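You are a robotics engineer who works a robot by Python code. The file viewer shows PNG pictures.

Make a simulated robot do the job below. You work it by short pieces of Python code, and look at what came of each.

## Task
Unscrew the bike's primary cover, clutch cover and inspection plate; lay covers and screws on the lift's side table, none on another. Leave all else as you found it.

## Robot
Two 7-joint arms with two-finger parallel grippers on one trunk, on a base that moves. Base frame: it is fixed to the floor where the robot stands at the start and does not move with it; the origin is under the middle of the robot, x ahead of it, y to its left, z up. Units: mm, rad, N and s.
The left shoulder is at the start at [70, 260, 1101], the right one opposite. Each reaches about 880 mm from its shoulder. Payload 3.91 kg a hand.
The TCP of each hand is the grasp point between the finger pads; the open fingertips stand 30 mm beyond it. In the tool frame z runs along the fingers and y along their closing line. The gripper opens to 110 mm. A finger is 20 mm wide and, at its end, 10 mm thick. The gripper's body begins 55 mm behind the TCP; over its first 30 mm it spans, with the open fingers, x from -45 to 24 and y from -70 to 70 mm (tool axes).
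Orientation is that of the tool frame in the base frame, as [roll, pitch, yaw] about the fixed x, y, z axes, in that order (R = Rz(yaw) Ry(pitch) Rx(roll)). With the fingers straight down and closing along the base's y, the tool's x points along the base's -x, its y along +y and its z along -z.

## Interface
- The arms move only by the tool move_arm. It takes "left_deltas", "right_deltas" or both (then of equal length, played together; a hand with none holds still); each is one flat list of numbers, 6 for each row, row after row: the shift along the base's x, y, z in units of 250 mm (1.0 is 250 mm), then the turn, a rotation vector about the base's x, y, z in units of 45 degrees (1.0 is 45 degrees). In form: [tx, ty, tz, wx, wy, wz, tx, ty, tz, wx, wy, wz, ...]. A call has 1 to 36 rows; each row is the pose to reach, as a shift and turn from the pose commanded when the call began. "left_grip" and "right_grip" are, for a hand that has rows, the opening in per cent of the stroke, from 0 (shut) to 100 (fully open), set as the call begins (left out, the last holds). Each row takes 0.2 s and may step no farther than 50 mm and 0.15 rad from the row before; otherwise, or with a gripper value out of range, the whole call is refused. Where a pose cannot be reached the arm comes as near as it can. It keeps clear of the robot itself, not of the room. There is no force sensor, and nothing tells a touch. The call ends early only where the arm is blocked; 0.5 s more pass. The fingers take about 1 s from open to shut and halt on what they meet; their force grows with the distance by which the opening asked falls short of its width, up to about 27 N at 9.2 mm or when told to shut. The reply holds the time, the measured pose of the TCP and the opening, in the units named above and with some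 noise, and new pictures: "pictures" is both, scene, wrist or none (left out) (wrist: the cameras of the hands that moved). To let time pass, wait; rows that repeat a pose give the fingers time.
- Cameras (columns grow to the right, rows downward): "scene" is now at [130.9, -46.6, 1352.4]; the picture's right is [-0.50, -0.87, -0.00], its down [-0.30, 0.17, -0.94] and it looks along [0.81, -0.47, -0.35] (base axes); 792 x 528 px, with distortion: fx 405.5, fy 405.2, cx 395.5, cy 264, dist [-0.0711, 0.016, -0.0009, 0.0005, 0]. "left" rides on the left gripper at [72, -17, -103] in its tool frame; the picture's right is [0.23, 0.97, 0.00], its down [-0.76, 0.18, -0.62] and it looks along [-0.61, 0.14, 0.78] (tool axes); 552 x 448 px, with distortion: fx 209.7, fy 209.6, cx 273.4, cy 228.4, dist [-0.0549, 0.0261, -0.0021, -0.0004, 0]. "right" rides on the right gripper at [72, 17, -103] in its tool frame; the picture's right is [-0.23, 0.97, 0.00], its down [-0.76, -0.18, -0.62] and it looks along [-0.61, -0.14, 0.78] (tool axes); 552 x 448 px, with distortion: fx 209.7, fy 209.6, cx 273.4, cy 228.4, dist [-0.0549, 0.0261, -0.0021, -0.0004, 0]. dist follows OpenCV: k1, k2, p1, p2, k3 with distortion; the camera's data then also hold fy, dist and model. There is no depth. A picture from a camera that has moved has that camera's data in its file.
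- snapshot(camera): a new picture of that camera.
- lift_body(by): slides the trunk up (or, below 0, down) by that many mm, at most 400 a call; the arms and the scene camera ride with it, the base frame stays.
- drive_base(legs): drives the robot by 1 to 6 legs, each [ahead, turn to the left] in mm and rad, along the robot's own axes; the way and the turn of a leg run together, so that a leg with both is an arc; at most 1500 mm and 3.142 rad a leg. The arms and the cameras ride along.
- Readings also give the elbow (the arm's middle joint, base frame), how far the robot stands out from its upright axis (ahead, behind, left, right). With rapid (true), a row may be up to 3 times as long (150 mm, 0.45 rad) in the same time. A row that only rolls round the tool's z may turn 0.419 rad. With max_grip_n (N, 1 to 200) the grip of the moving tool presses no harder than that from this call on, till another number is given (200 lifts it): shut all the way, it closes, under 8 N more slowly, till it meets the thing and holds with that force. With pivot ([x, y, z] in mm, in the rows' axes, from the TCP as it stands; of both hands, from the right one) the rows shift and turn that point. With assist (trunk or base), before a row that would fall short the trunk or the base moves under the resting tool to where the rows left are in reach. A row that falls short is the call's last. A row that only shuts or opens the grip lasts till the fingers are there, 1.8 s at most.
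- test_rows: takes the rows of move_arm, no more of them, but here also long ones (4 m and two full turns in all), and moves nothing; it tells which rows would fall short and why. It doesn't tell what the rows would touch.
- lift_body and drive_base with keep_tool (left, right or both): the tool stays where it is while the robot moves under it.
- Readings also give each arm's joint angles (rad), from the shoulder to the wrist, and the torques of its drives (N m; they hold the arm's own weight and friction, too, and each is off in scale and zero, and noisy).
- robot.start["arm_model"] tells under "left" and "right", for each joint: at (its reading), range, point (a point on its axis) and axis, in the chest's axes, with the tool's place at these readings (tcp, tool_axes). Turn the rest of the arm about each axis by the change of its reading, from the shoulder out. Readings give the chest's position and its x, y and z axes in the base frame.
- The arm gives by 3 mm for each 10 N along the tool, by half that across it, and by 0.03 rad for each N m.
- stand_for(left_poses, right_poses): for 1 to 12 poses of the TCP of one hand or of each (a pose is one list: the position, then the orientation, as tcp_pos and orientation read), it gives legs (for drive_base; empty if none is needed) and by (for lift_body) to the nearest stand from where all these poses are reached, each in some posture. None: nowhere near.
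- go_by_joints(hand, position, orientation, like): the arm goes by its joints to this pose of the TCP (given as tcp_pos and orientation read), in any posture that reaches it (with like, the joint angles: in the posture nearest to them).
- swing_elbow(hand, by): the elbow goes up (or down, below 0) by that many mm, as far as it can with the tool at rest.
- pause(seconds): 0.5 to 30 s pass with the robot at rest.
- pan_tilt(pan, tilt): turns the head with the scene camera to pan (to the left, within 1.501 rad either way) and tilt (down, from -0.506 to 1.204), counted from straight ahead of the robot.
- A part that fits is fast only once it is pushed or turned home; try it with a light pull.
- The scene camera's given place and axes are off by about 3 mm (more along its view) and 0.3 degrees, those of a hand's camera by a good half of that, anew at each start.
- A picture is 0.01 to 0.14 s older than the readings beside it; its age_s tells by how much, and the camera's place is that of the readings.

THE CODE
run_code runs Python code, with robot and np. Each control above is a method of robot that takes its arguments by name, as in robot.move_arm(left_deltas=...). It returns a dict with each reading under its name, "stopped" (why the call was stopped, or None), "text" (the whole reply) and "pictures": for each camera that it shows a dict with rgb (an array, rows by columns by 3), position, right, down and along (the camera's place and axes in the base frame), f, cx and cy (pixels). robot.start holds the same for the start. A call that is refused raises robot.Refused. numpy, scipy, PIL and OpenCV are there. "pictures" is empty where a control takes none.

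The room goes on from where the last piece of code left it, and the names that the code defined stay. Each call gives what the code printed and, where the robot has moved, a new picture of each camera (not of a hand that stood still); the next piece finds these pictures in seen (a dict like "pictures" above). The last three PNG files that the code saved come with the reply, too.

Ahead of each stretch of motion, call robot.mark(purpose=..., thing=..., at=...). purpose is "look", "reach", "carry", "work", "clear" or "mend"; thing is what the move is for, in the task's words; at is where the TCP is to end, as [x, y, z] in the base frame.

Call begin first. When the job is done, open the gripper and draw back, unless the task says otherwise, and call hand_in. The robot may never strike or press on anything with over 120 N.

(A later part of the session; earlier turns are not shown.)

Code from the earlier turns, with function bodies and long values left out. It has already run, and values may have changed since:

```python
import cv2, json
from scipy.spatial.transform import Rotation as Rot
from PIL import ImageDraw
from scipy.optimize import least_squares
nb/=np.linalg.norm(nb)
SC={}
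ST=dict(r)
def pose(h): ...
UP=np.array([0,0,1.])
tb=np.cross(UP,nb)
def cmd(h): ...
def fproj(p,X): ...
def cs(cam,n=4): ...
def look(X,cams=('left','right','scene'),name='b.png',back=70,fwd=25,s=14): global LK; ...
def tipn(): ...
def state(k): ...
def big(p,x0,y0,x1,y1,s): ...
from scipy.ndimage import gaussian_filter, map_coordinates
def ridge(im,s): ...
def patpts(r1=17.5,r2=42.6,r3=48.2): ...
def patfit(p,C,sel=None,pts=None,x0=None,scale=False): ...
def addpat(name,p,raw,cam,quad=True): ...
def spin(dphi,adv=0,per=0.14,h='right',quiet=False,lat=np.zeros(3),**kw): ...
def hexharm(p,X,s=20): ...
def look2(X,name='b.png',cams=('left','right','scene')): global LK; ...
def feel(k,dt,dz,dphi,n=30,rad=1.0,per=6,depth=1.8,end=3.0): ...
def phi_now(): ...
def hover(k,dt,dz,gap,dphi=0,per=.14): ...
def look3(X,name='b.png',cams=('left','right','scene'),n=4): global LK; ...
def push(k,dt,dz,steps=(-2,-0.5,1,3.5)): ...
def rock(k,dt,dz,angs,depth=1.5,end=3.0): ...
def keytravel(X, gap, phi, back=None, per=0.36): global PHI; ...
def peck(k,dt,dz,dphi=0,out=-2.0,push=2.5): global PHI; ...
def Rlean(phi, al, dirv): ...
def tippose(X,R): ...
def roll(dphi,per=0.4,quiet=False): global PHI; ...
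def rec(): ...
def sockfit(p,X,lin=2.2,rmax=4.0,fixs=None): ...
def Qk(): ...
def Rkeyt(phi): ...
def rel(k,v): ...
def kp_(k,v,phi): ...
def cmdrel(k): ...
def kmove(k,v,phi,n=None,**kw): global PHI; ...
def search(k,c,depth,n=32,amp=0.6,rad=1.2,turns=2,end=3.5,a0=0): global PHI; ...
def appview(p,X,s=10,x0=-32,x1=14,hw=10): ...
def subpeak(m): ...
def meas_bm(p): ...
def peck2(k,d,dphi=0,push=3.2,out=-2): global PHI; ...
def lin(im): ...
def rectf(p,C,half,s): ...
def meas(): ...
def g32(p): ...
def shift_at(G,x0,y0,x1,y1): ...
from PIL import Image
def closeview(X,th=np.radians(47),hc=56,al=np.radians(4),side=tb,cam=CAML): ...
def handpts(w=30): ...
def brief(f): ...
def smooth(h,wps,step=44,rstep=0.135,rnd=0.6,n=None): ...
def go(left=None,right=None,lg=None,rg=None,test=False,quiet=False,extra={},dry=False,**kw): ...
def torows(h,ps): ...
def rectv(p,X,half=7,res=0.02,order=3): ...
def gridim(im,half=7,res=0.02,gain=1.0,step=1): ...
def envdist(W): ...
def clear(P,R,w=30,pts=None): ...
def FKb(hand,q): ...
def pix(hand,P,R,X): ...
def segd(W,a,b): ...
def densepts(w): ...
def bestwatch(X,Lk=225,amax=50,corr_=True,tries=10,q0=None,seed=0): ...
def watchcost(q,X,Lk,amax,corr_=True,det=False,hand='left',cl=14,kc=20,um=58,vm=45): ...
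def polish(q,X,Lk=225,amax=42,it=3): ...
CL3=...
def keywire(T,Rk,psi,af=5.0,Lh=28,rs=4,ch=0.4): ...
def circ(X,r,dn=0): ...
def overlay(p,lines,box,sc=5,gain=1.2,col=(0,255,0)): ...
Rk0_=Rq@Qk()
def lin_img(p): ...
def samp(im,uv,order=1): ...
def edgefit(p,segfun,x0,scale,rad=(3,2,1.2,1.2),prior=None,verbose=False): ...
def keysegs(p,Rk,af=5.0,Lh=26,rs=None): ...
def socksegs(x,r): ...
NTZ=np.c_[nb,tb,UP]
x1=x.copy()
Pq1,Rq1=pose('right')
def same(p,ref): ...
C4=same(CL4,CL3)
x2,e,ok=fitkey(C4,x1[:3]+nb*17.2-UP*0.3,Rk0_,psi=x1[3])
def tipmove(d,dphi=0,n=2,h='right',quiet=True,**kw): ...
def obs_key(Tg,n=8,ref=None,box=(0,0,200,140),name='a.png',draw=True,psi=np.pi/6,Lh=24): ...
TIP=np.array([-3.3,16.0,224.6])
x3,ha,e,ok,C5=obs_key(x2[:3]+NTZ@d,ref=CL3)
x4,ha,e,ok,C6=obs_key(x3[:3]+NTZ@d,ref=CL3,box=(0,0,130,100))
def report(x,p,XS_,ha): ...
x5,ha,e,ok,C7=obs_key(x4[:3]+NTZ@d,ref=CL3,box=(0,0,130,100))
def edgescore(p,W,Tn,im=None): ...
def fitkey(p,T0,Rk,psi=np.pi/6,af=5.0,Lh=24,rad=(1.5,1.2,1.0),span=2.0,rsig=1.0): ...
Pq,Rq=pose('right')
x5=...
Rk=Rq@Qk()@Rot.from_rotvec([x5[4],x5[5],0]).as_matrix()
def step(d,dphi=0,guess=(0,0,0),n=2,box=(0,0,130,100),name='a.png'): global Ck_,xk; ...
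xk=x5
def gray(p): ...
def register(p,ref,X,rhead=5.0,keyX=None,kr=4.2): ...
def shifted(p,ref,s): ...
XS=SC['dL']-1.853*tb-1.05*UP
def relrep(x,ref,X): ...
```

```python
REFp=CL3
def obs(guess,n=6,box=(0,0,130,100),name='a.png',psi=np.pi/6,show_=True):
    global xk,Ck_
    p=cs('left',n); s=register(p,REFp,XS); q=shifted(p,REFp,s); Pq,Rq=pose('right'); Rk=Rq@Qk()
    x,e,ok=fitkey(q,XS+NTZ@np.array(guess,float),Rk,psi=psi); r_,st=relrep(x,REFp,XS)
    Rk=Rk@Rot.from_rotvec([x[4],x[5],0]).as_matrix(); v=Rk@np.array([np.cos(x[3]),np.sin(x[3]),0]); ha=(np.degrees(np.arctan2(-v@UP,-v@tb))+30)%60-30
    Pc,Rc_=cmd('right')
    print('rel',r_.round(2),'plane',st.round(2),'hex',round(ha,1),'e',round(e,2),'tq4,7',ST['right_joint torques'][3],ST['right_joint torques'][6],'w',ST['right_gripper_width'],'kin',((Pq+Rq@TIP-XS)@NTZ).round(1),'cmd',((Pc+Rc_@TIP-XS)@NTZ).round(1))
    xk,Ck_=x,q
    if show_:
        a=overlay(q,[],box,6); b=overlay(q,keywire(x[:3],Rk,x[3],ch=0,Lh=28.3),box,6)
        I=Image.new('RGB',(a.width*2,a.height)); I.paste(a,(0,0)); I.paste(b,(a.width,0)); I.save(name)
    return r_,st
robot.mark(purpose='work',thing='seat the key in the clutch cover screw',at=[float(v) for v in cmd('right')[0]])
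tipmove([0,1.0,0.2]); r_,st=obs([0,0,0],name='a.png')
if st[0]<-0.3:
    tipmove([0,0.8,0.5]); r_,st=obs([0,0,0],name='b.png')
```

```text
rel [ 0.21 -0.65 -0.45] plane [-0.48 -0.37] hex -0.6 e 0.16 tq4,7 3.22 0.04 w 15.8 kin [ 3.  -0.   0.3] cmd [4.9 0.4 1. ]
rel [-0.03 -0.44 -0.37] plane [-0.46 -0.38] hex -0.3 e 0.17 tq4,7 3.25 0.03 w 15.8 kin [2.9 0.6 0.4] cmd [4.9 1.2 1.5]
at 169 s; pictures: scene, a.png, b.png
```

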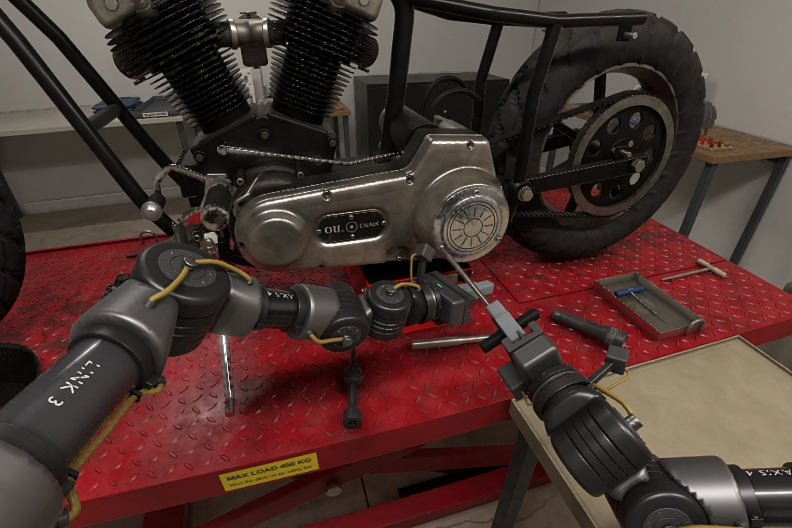

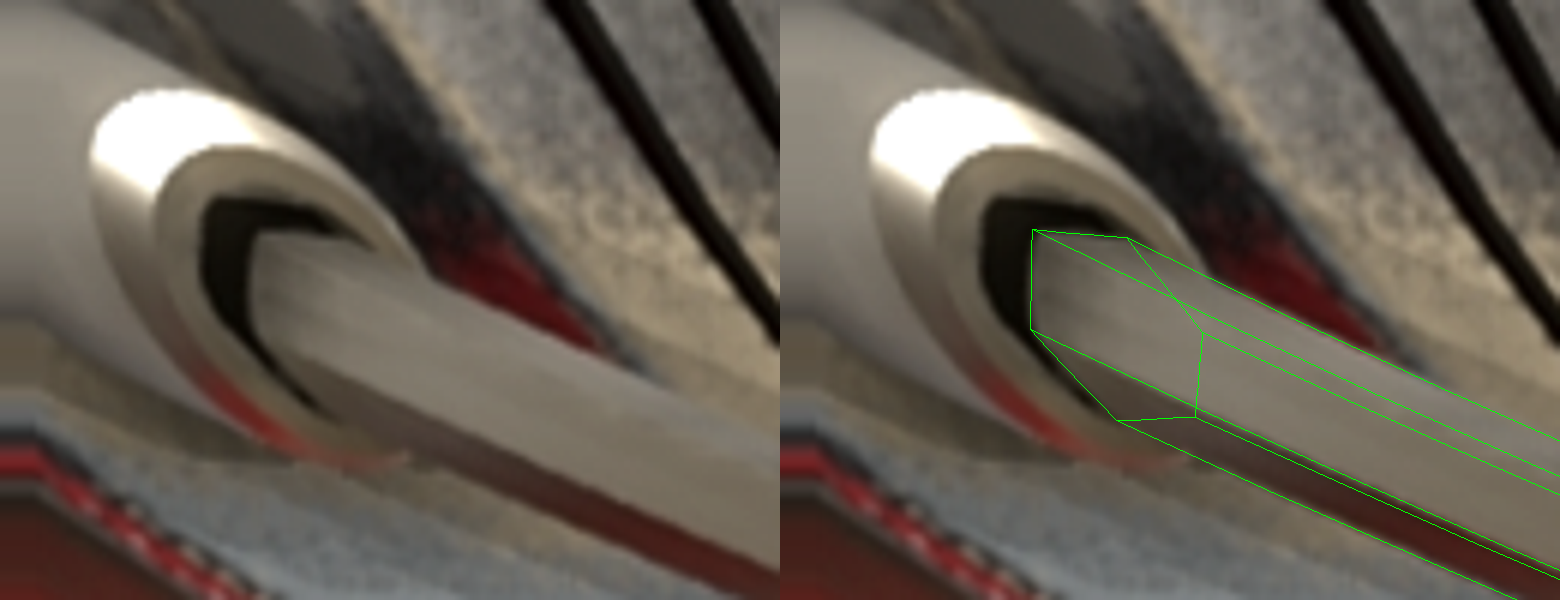

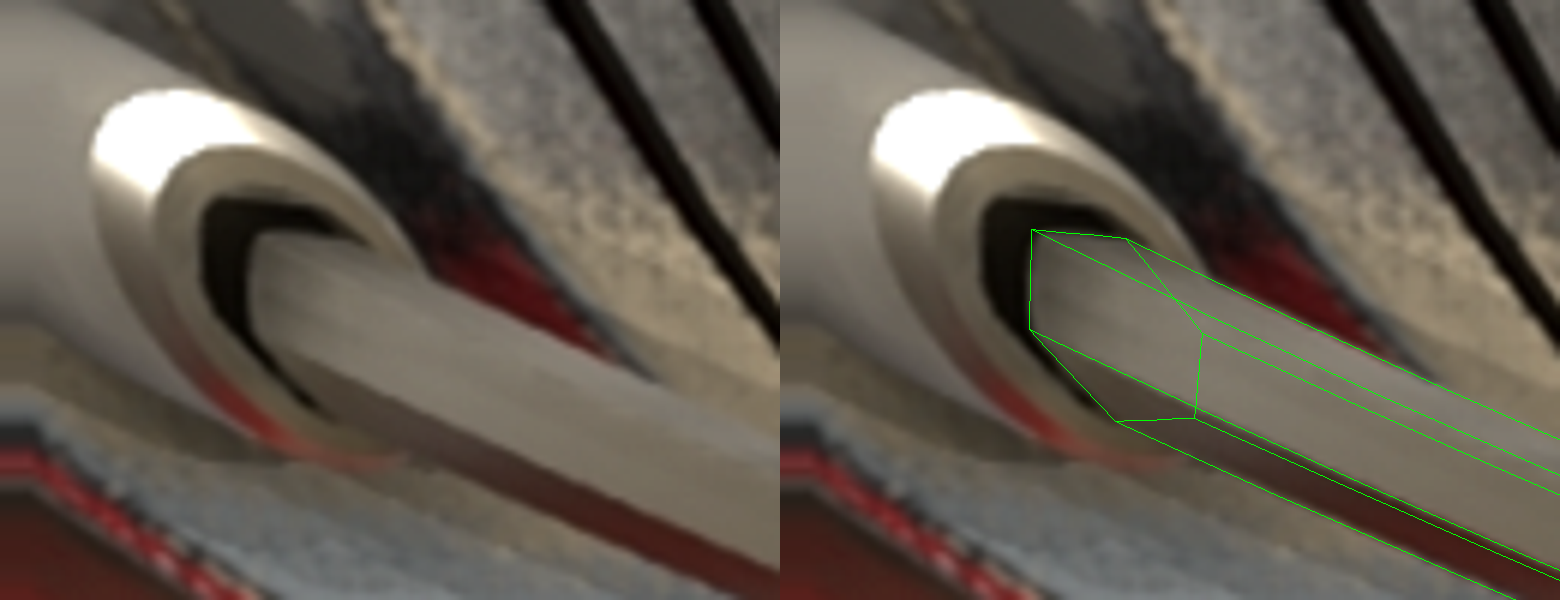

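```python
for i in range(3):
    tipmove([-0.5,0.0,0.0]); r_,st=obs([0,0,0],name='abc'[i]+'.png')
    if np.hypot(st[0]+0.47,st[1]+0.38)>0.15: break
```

```text
rel [ 0.1  -0.52 -0.41] plane [-0.43 -0.37] hex -0.2 e 0.19 tq4,7 3.19 0.03 w 15.8 kin [2.9 0.6 0.4] cmd [4.4 1.2 1.5]
rel [-0.06 -0.36 -0.37] plane [-0.4  -0.39] hex -0.2 e 0.15 tq4,7 3.29 0.05 w 15.8 kin [2.4 0.6 0.8] cmd [3.9 1.2 1.5]
rel [-0.12 -0.31 -0.32] plane [-0.4  -0.36] hex 0.0 e 0.16 tq4,7 3.93 0.01 w 15.8 kin [2.3 1.5 1.9] cmd [3.4 1.2 1.5]
at 171 s; pictures: scene, a.png, b.png, c.png
```

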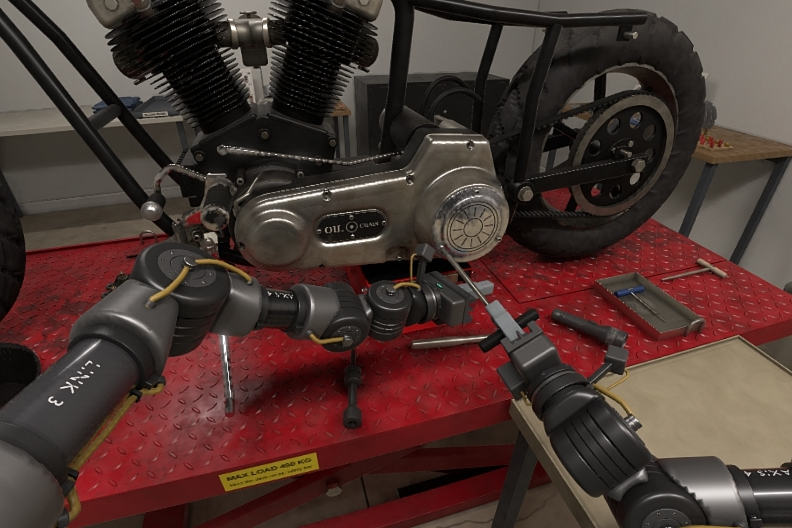

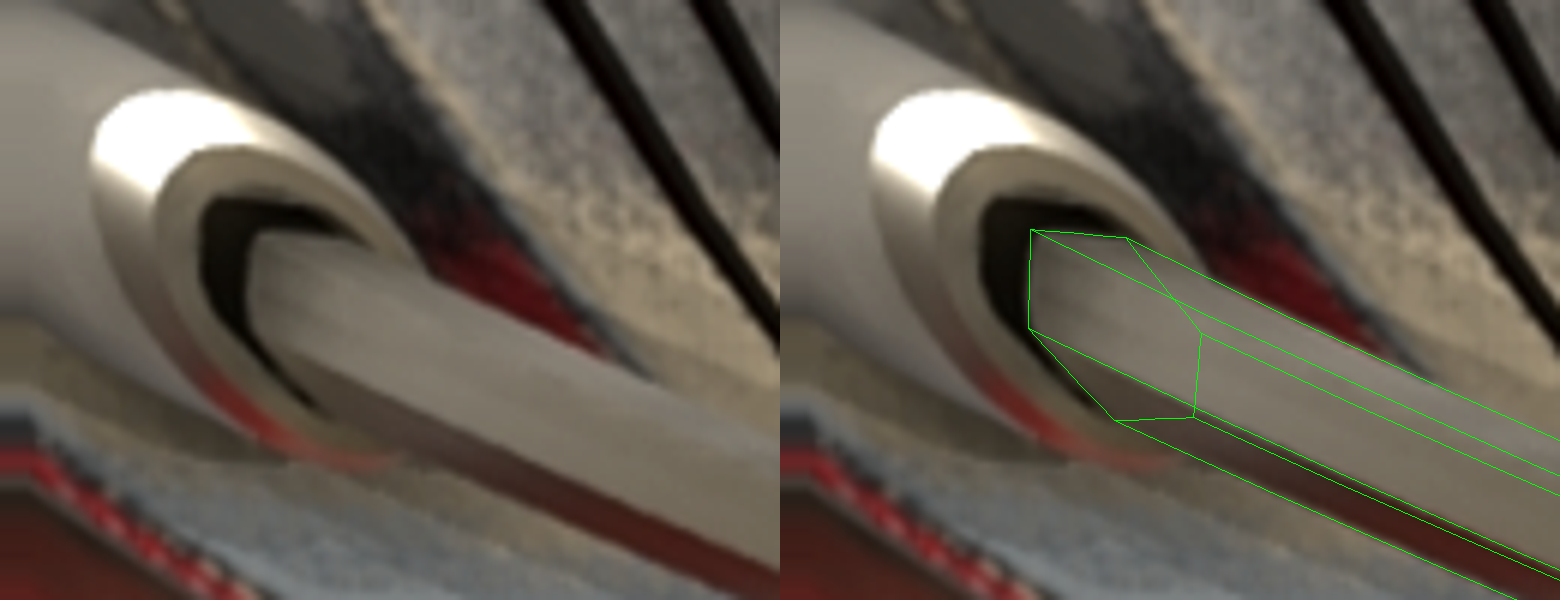

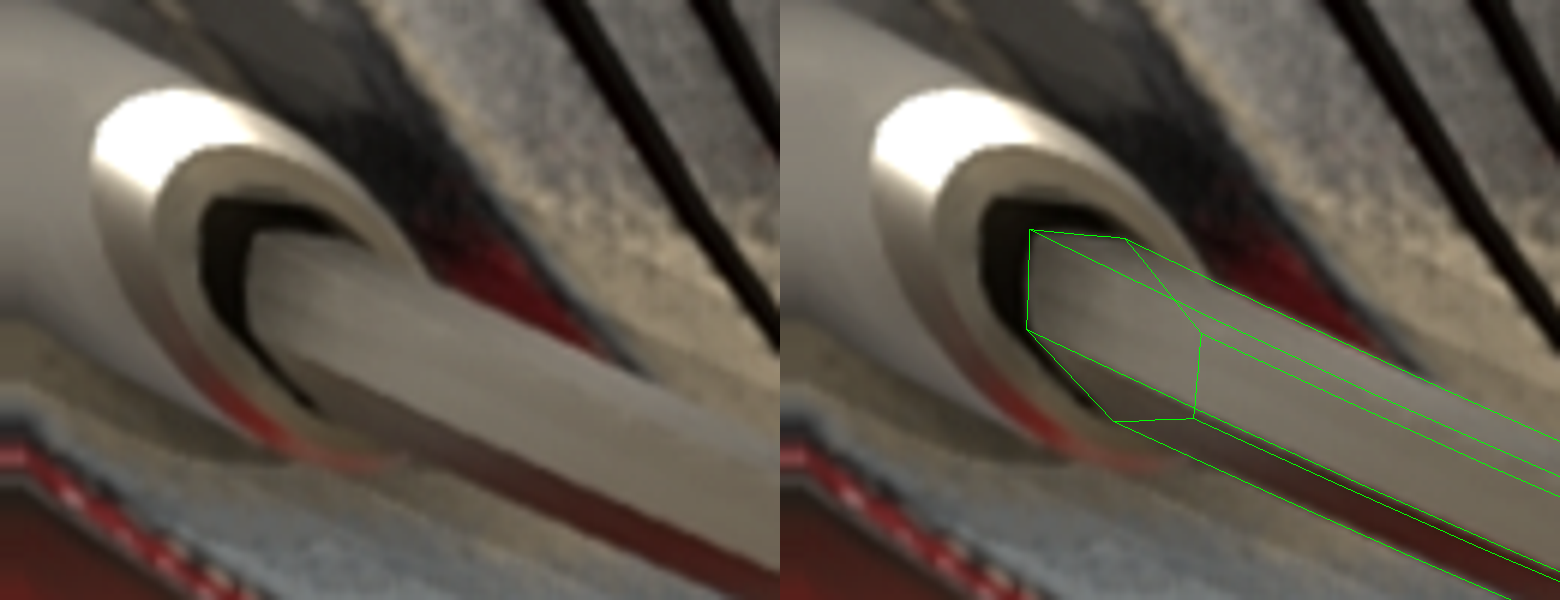

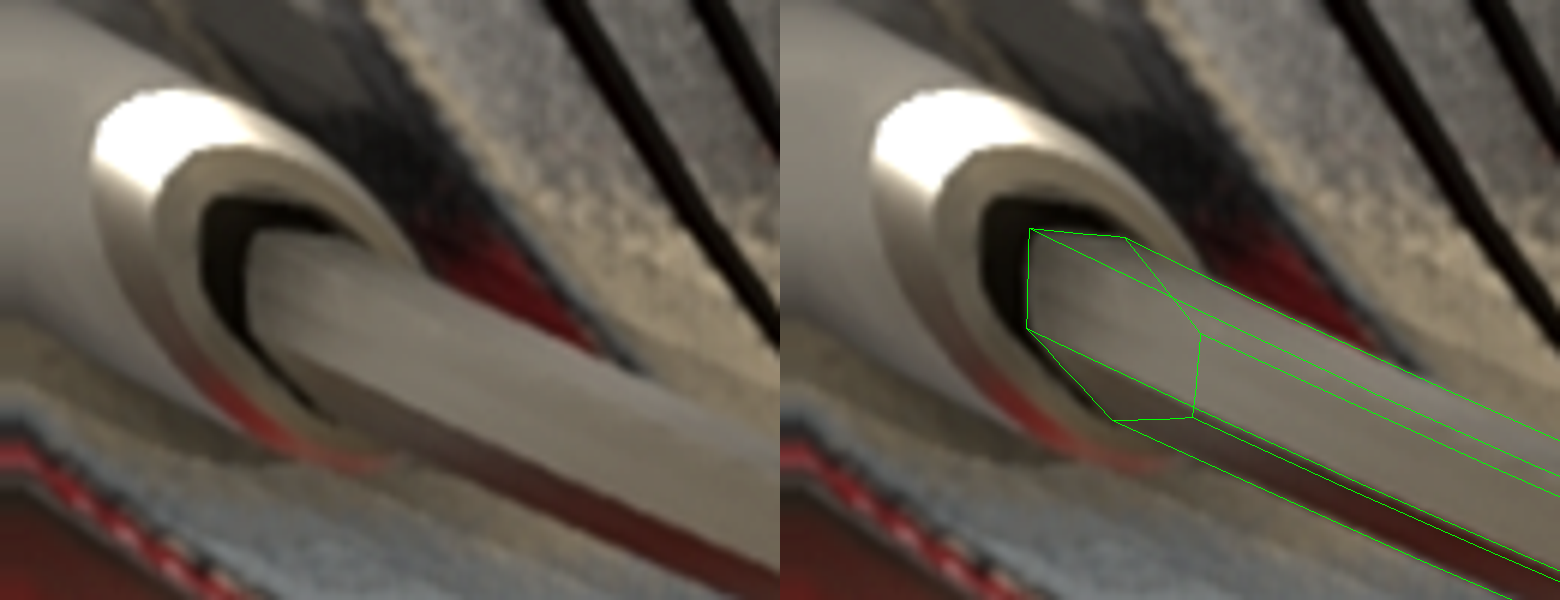

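```python
for i in range(2):
    tipmove([0.5 if i==0 else 0,0.0,0.0],-0.13); r_,st=obs([0,0,0],name='abc'[i]+'.png')
```

```text
rel [-0.15 -0.24 -1.06] plane [-0.36 -1.12] hex -7.5 e 0.15 tq4,7 3.37 0.0 w 15.8 kin [2.4 1.7 1.8] cmd [3.9 1.2 1.5]
rel [-0.36 -0.82 -1.59] plane [-1.11 -1.73] hex -15.4 e 0.16 tq4,7 3.25 0.01 w 15.8 kin [2.1 0.6 1.6] cmd [3.9 1.2 1.5]
at 173 s; pictures: scene, right, a.png, b.png
```

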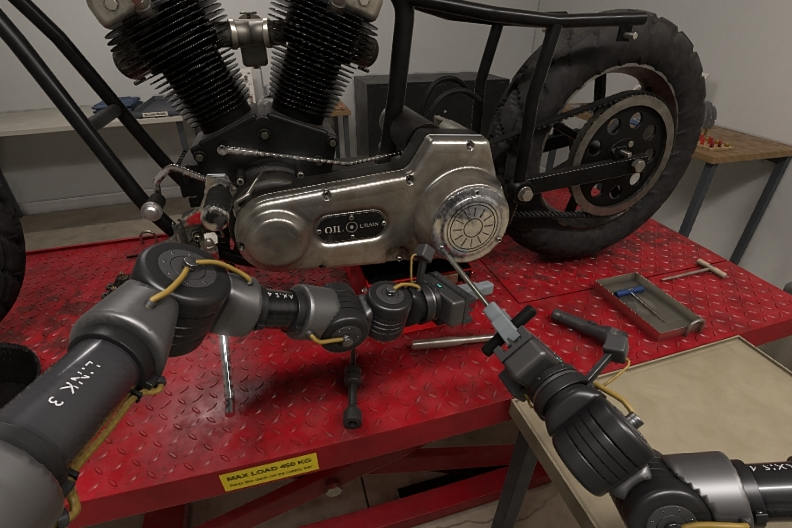

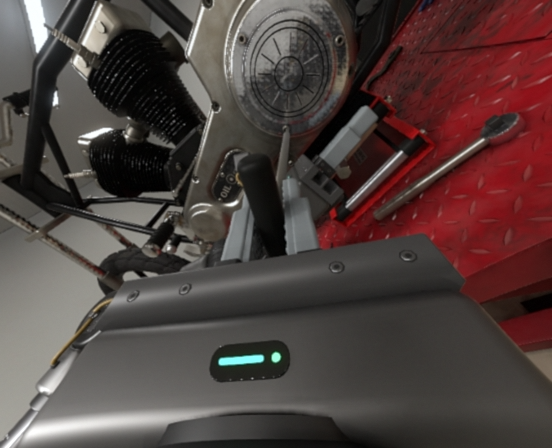

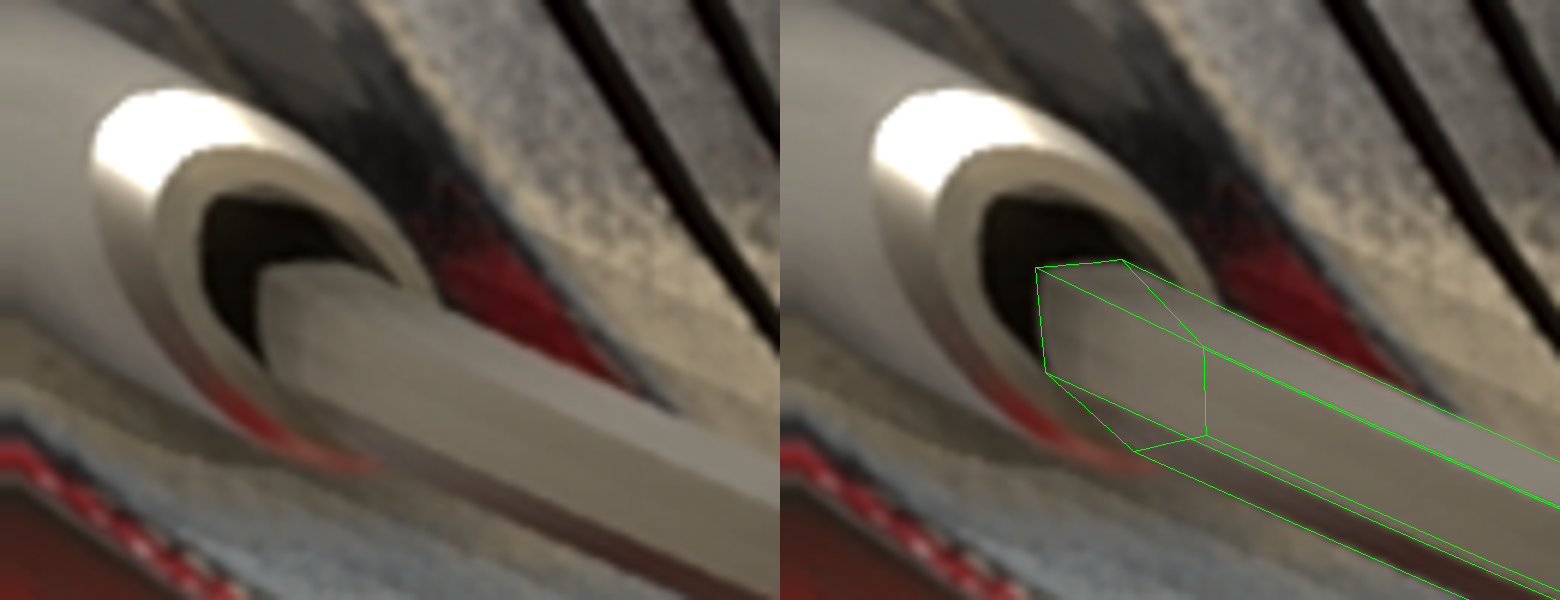

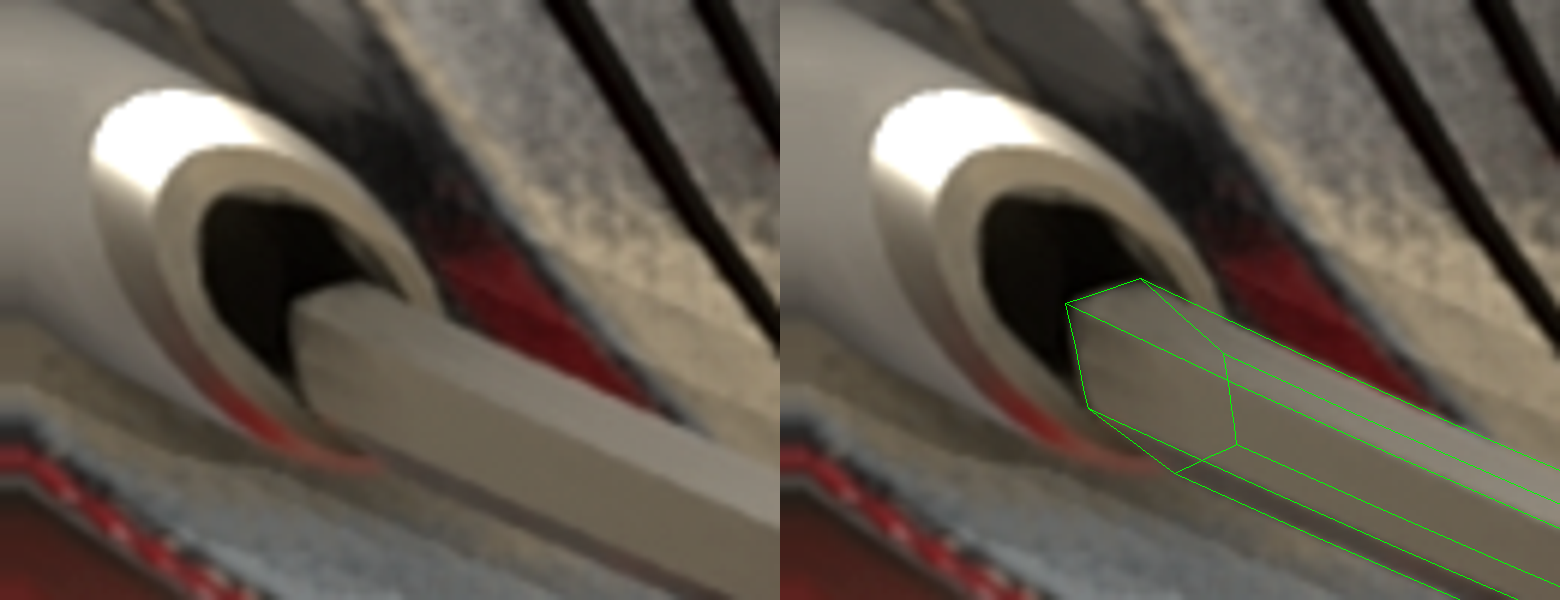

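```python
q5=shifted(C5,CL3,register(C5,CL3,XS)); q7=shifted(C7,CL3,register(C7,CL3,XS))
ims=[gridim(rectv(p,XS+0.5*nb,half=5.5,res=0.0145),half=5.5,res=0.0145,gain=1.7) for p in (CL3,q5,q7,Ck_)]
I=Image.new('RGB',(ims[0].width*2,ims[0].height*2))
for i,im in enumerate(ims): I.paste(im,(im.width*(i%2),im.height*(i//2)))
I.save('a.png')
```

```text
at 173 s; pictures: a.png
```

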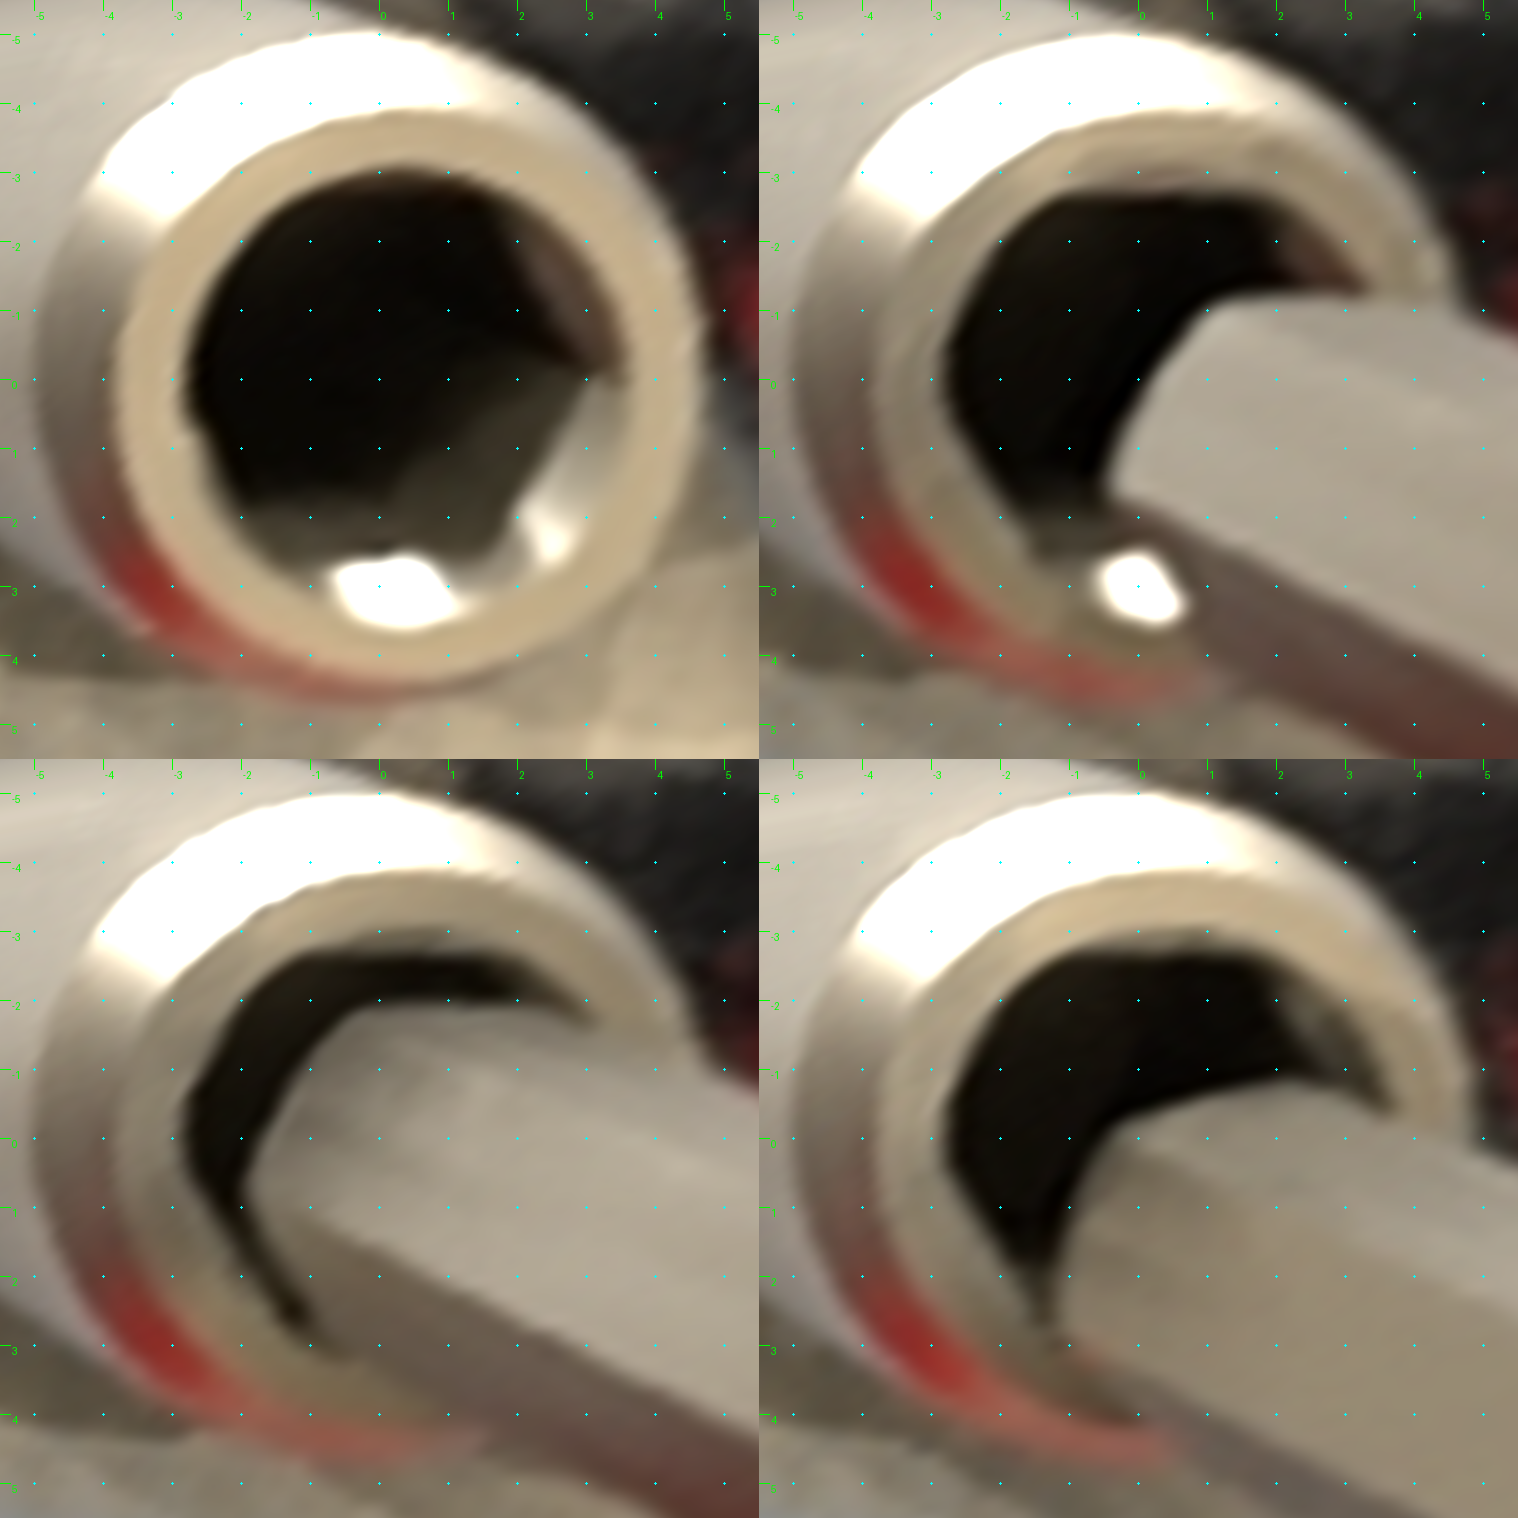

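```python
CR=(np.array(REFp['position'])-XS)@NTZ
def lat_from_plane(st,gap): return st+CR[1:]/(-CR[0])*gap*(1) 
tipmove([-2.0,0.6,1.6],0.26,n=3); r_,st=obs([-1.2,-0.3,0],name='a.png'); print(ST['time'])
r_,st=obs(r_,name='b.png'); print(robot.snapshot(camera='left')['time'] if 'time' in robot.snapshot(camera='left') else '')
```

```text
rel [-1.41  0.61 -0.41] plane [-0.52 -0.95] hex -0.7 e 0.18 tq4,7 4.18 -0.06 w 15.8 kin [0.8 2.3 2.4] cmd [1.9 1.8 3.1]
173.6
rel [-1.48  0.66 -0.38] plane [-0.53 -0.95] hex -0.7 e 0.17 tq4,7 4.18 -0.06 w 15.8 kin [0.8 2.3 2.4] cmd [1.9 1.8 3.1]
at 174 s; pictures: scene, right, a.png, b.png
```

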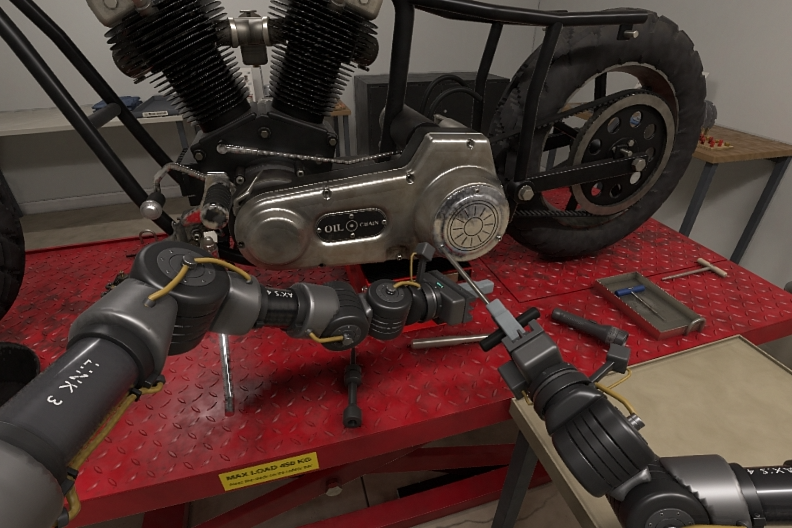

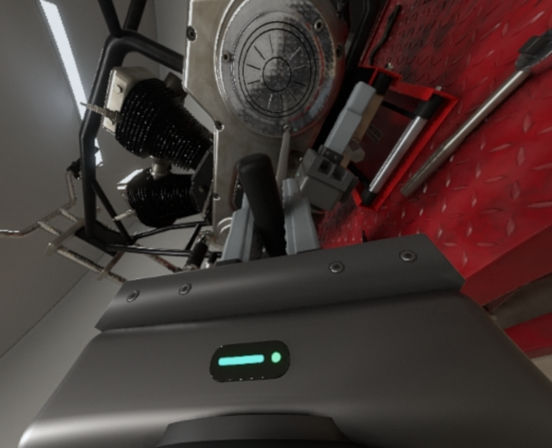

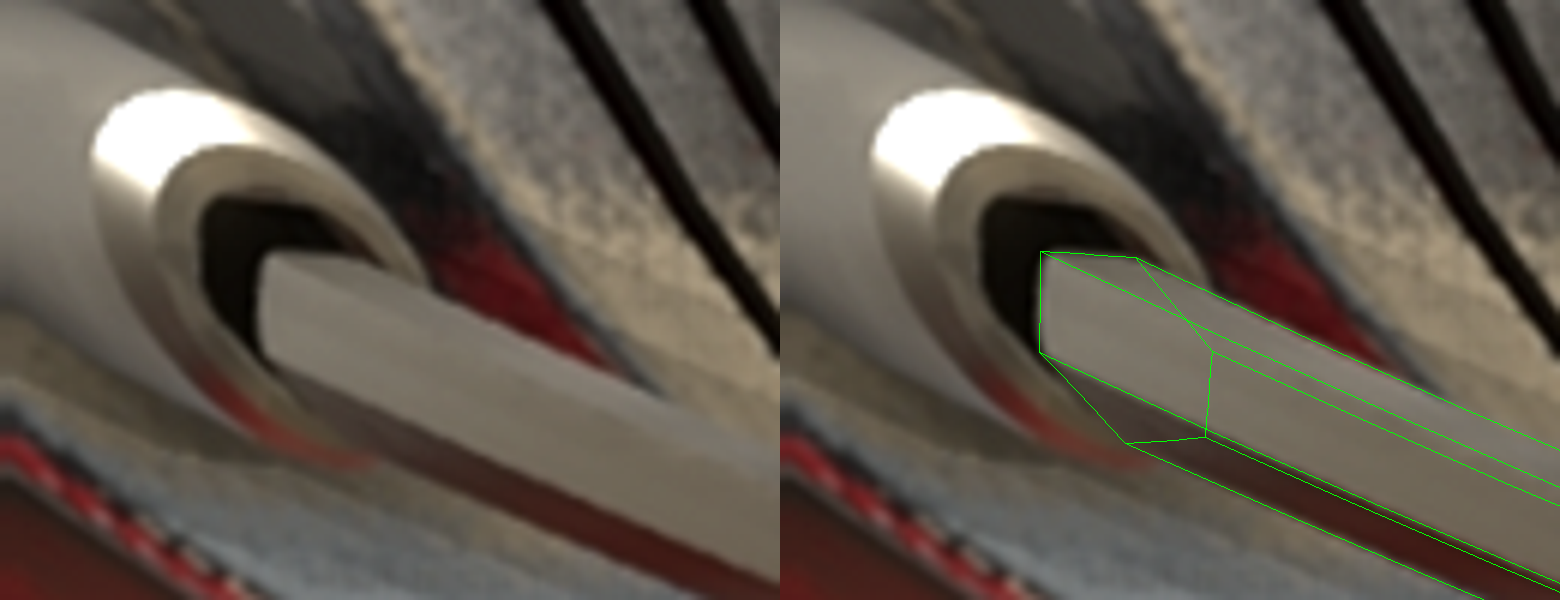

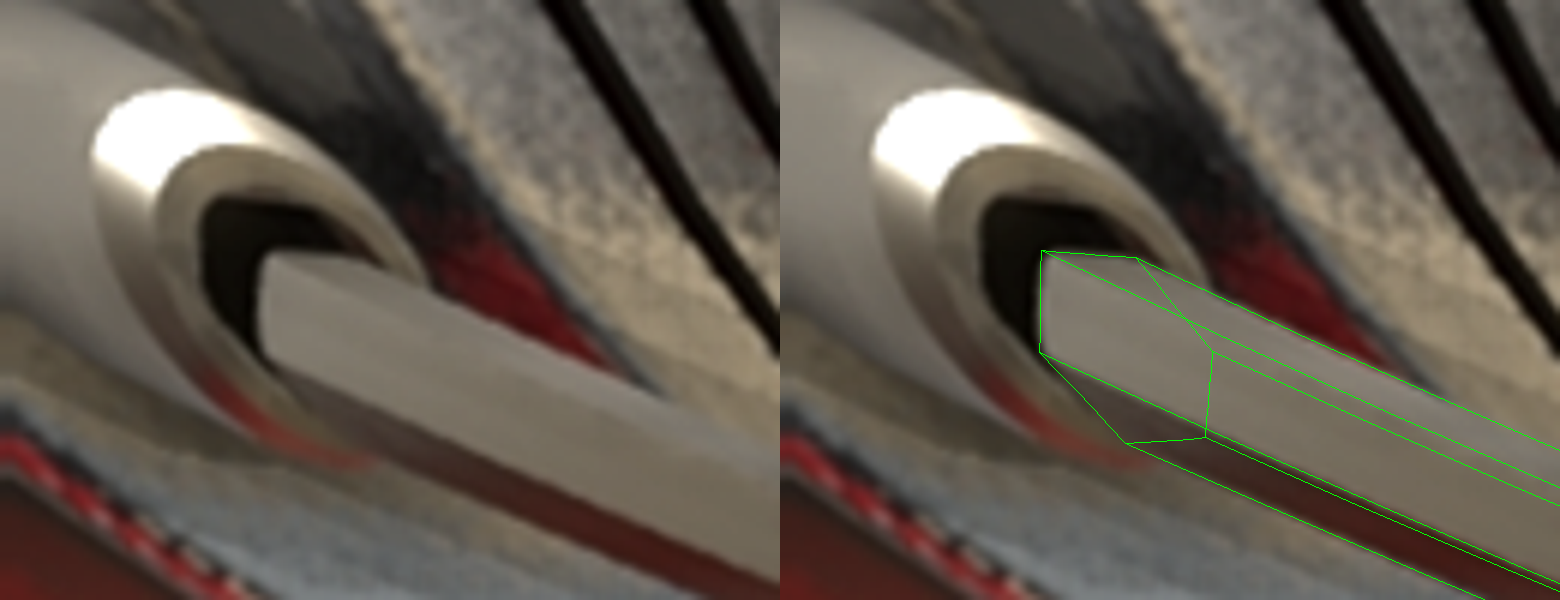

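```python
for i in range(6):
    e=np.hypot(r_[1],r_[2])
    if e<0.2 and r_[0]>-1.0: break
    d=np.array([(-0.6-r_[0])*0.8,-r_[1]*0.8,-r_[2]*0.8+0.1])
    print('move',d.round(2)); tipmove(d,n=1); r_,st=obs(r_+d,name='a.png')
```

```text
move [ 0.71 -0.53  0.4 ]
rel [-0.63  0.44 -0.19] plane [-0.06 -0.43] hex -0.3 e 0.23 tq4,7 3.82 0.02 w 15.8 kin [2.  2.1 3.4] cmd [2.6 1.2 3.5]
move [ 0.03 -0.35  0.26]
rel [-0.65  0.51 -0.3 ] plane [ 0.   -0.54] hex -0.3 e 0.19 tq4,7 4.26 -0.02 w 15.8 kin [1.8 2.  3.5] cmd [2.6 0.9 3.8]
move [ 0.04 -0.41  0.34]
rel [0.47 0.28 0.14] plane [0.64 0.31] hex 0.1 e 0.24 tq4,7 4.51 -0.01 w 15.8 kin [2.8 0.3 3.7] cmd [2.7 0.5 4.1]
move [-0.85 -0.22 -0.02]
rel [-1.02 -0.61 -0.  ] plane [-1.45 -0.38] hex -0.4 e 0.18 tq4,7 4.19 -0.02 w 15.8 kin [ 1.9 -0.2  3.1] cmd [1.8 0.2 4.1]
move [0.34 0.49 0.1 ]
rel [ 1.12 -0.21 -0.  ] plane [0.67 0.4 ] hex -0.2 e 0.23 tq4,7 3.67 0.04 w 15.8 kin [ 1.9 -0.3  3.2] cmd [2.2 0.7 4.2]
move [-1.38  0.17  0.1 ]
rel [0.06 0.58 0.29] plane [0.63 0.31] hex -0.4 e 0.2 tq4,7 4.06 0.01 w 15.8 kin [0.2 1.5 3.1] cmd [0.8 0.9 4.3]
at 176 s; pictures: scene, a.png
```

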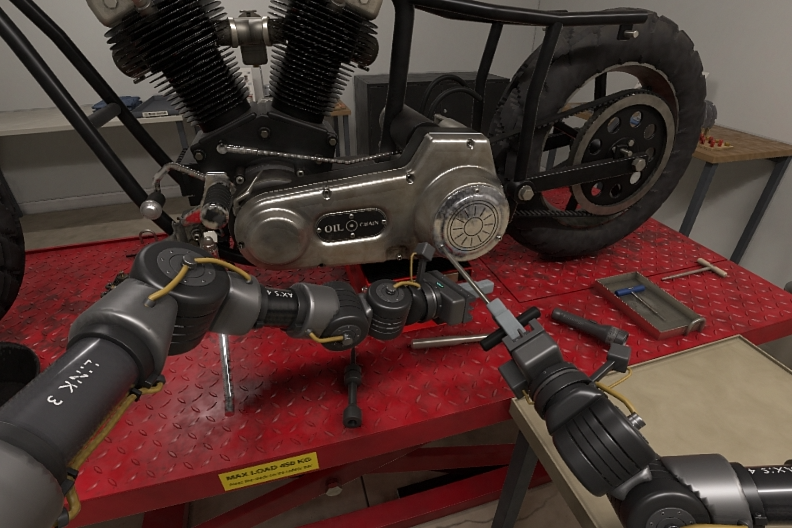

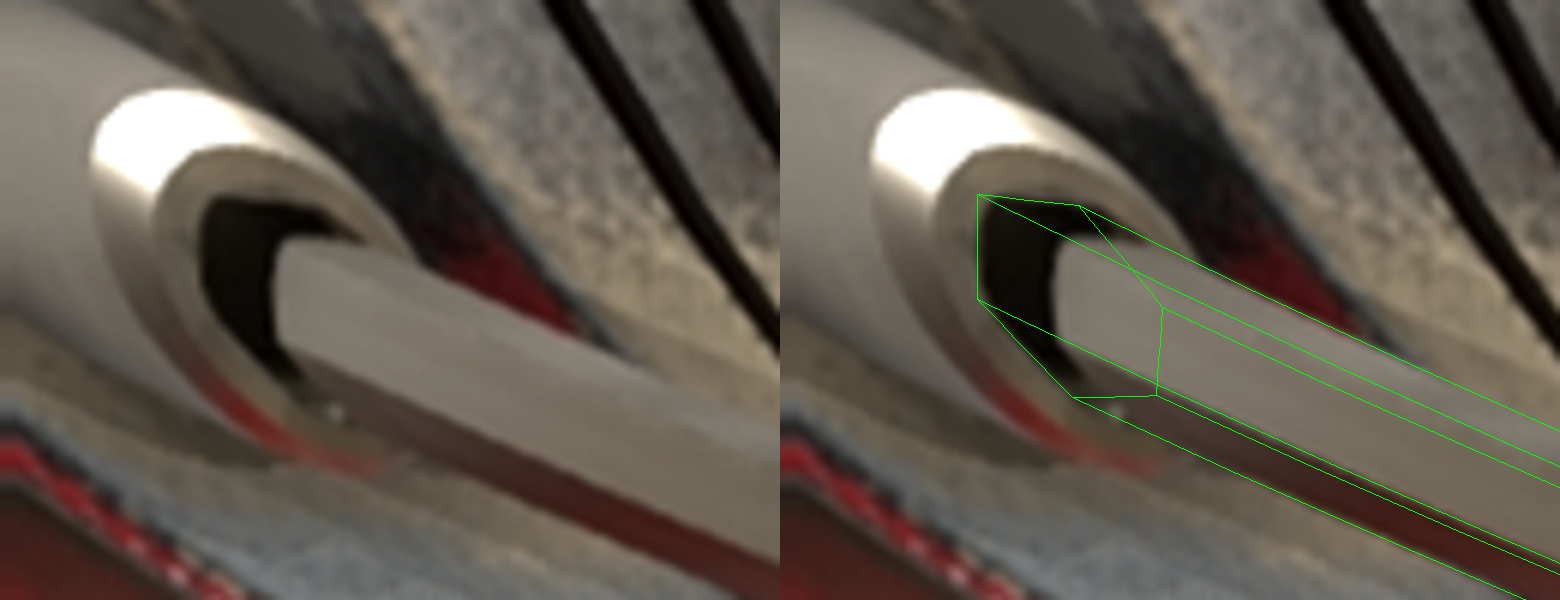

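```python
KM=dict(af=5.0,Lh=28.4,rs=4.25)
def keymodel(p,Rk,T0,psi,km,tipedges=True,zmin=0.8,shaft=14):
    af,Lh,rs=km['af'],km['Lh'],km['rs']; C=np.array(p['position']); c=(C-T0)@Rk; rc=af/np.sqrt(3)
    a=psi+np.arange(6)*np.pi/3+np.pi/6; vis=(np.cos(a)*c[0]+np.sin(a)*c[1])>af/2+0.02*np.hypot(c[0],c[1])
    ac=np.arctan2(c[1],c[0]); dl=np.arccos(rs/np.hypot(c[0],c[1]))
    hid=rs*abs(c[2]+Lh)/np.hypot(c[0],c[1]) if c[2]<-Lh else 0
    def seg(x,Lh=Lh,rs=rs):
        a=x[3]+np.arange(7)*np.pi/3; V_=np.c_[rc*np.cos(a),rc*np.sin(a),np.zeros(7)]; W=[];Tn=[];kind=[]
        for i in range(6):
            if vis[i] and tipedges:
                for s in np.linspace(0.15,0.85,7): W.append(V_[i]+(V_[i+1]-V_[i])*s); Tn.append((V_[i+1]-V_[i])/rc); kind.append(0)
            if vis[i] or vis[i-1]:
                for z in np.linspace(zmin,Lh-2-hid,20): W.append(V_[i]-[0,0,z]); Tn.append([0,0,1.]); kind.append(1 if vis[i]!=vis[i-1] else 2)
        for b in ac+np.linspace(-dl,dl,17)[1:-1]: W.append([rs*np.cos(b),rs*np.sin(b),-Lh]); Tn.append([-np.sin(b),np.cos(b),0]); kind.append(3)
        for b in(ac-dl,ac+dl):
            for z in np.linspace(1.5,shaft,10): W.append([rs*np.cos(b),rs*np.sin(b),-Lh-z]); Tn.append([0,0,1.]); kind.append(4)
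        R_=Rk@Rot.from_rotvec([x[4],x[5],0]).as_matrix()
        seg.kind=np.array(kind)
        return np.array(W)@R_.T+x[:3],np.array(Tn)@R_.T
    return seg
for nm,p,xx in(('CL3',CL3,x1),('C4',C4,x2),('C5',C5,x3),('C6',C6,x4)):
    Rk=Rq1@Qk() if nm in('CL3','C4') else Rq@Qk()
    Rk=Rk0_ if nm in('CL3','C4') else Rk
    seg=keymodel(p,Rk,xx[:3],xx[3],KM)
    y,e,ok=edgefit(p,lambda y:seg(y,y[6],y[7]),np.r_[xx[:4],0,0,28.4,4.25],[1,1,1,.1,.02,.02,1,1],rad=(2.5,1.5,1.2),prior=lambda y:y[4:6]*50)
    print(nm,((y[:3]-XS)@NTZ).round(2),y[3:].round(3),round(e,2))
W,_=seg(y,y[6],y[7]); I=overlay(p,[],(0,0,280,180),5); d=ImageDraw.Draw(I)
for u,v in (fproj(p,W)+0.5)*5: d.ellipse([u-1.5,v-1.5,u+1.5,v+1.5],fill=(0,255,0))
I.save('a.png')
```

```text
CL3 [-27.83   5.35   0.47] [ 0.512 -0.003 -0.007 28.585  4.343] 0.26
C4 [-10.76   5.05   0.12] [ 0.507 -0.005 -0.007 29.113  4.339] 0.23
C5 [-2.69  0.73 -0.55] [ 0.511 -0.001  0.004 28.767  4.346] 0.18
C6 [-1.59  0.89 -0.23] [ 0.513 -0.001  0.003 28.695  4.325] 0.24
at 176 s; pictures: a.png
```

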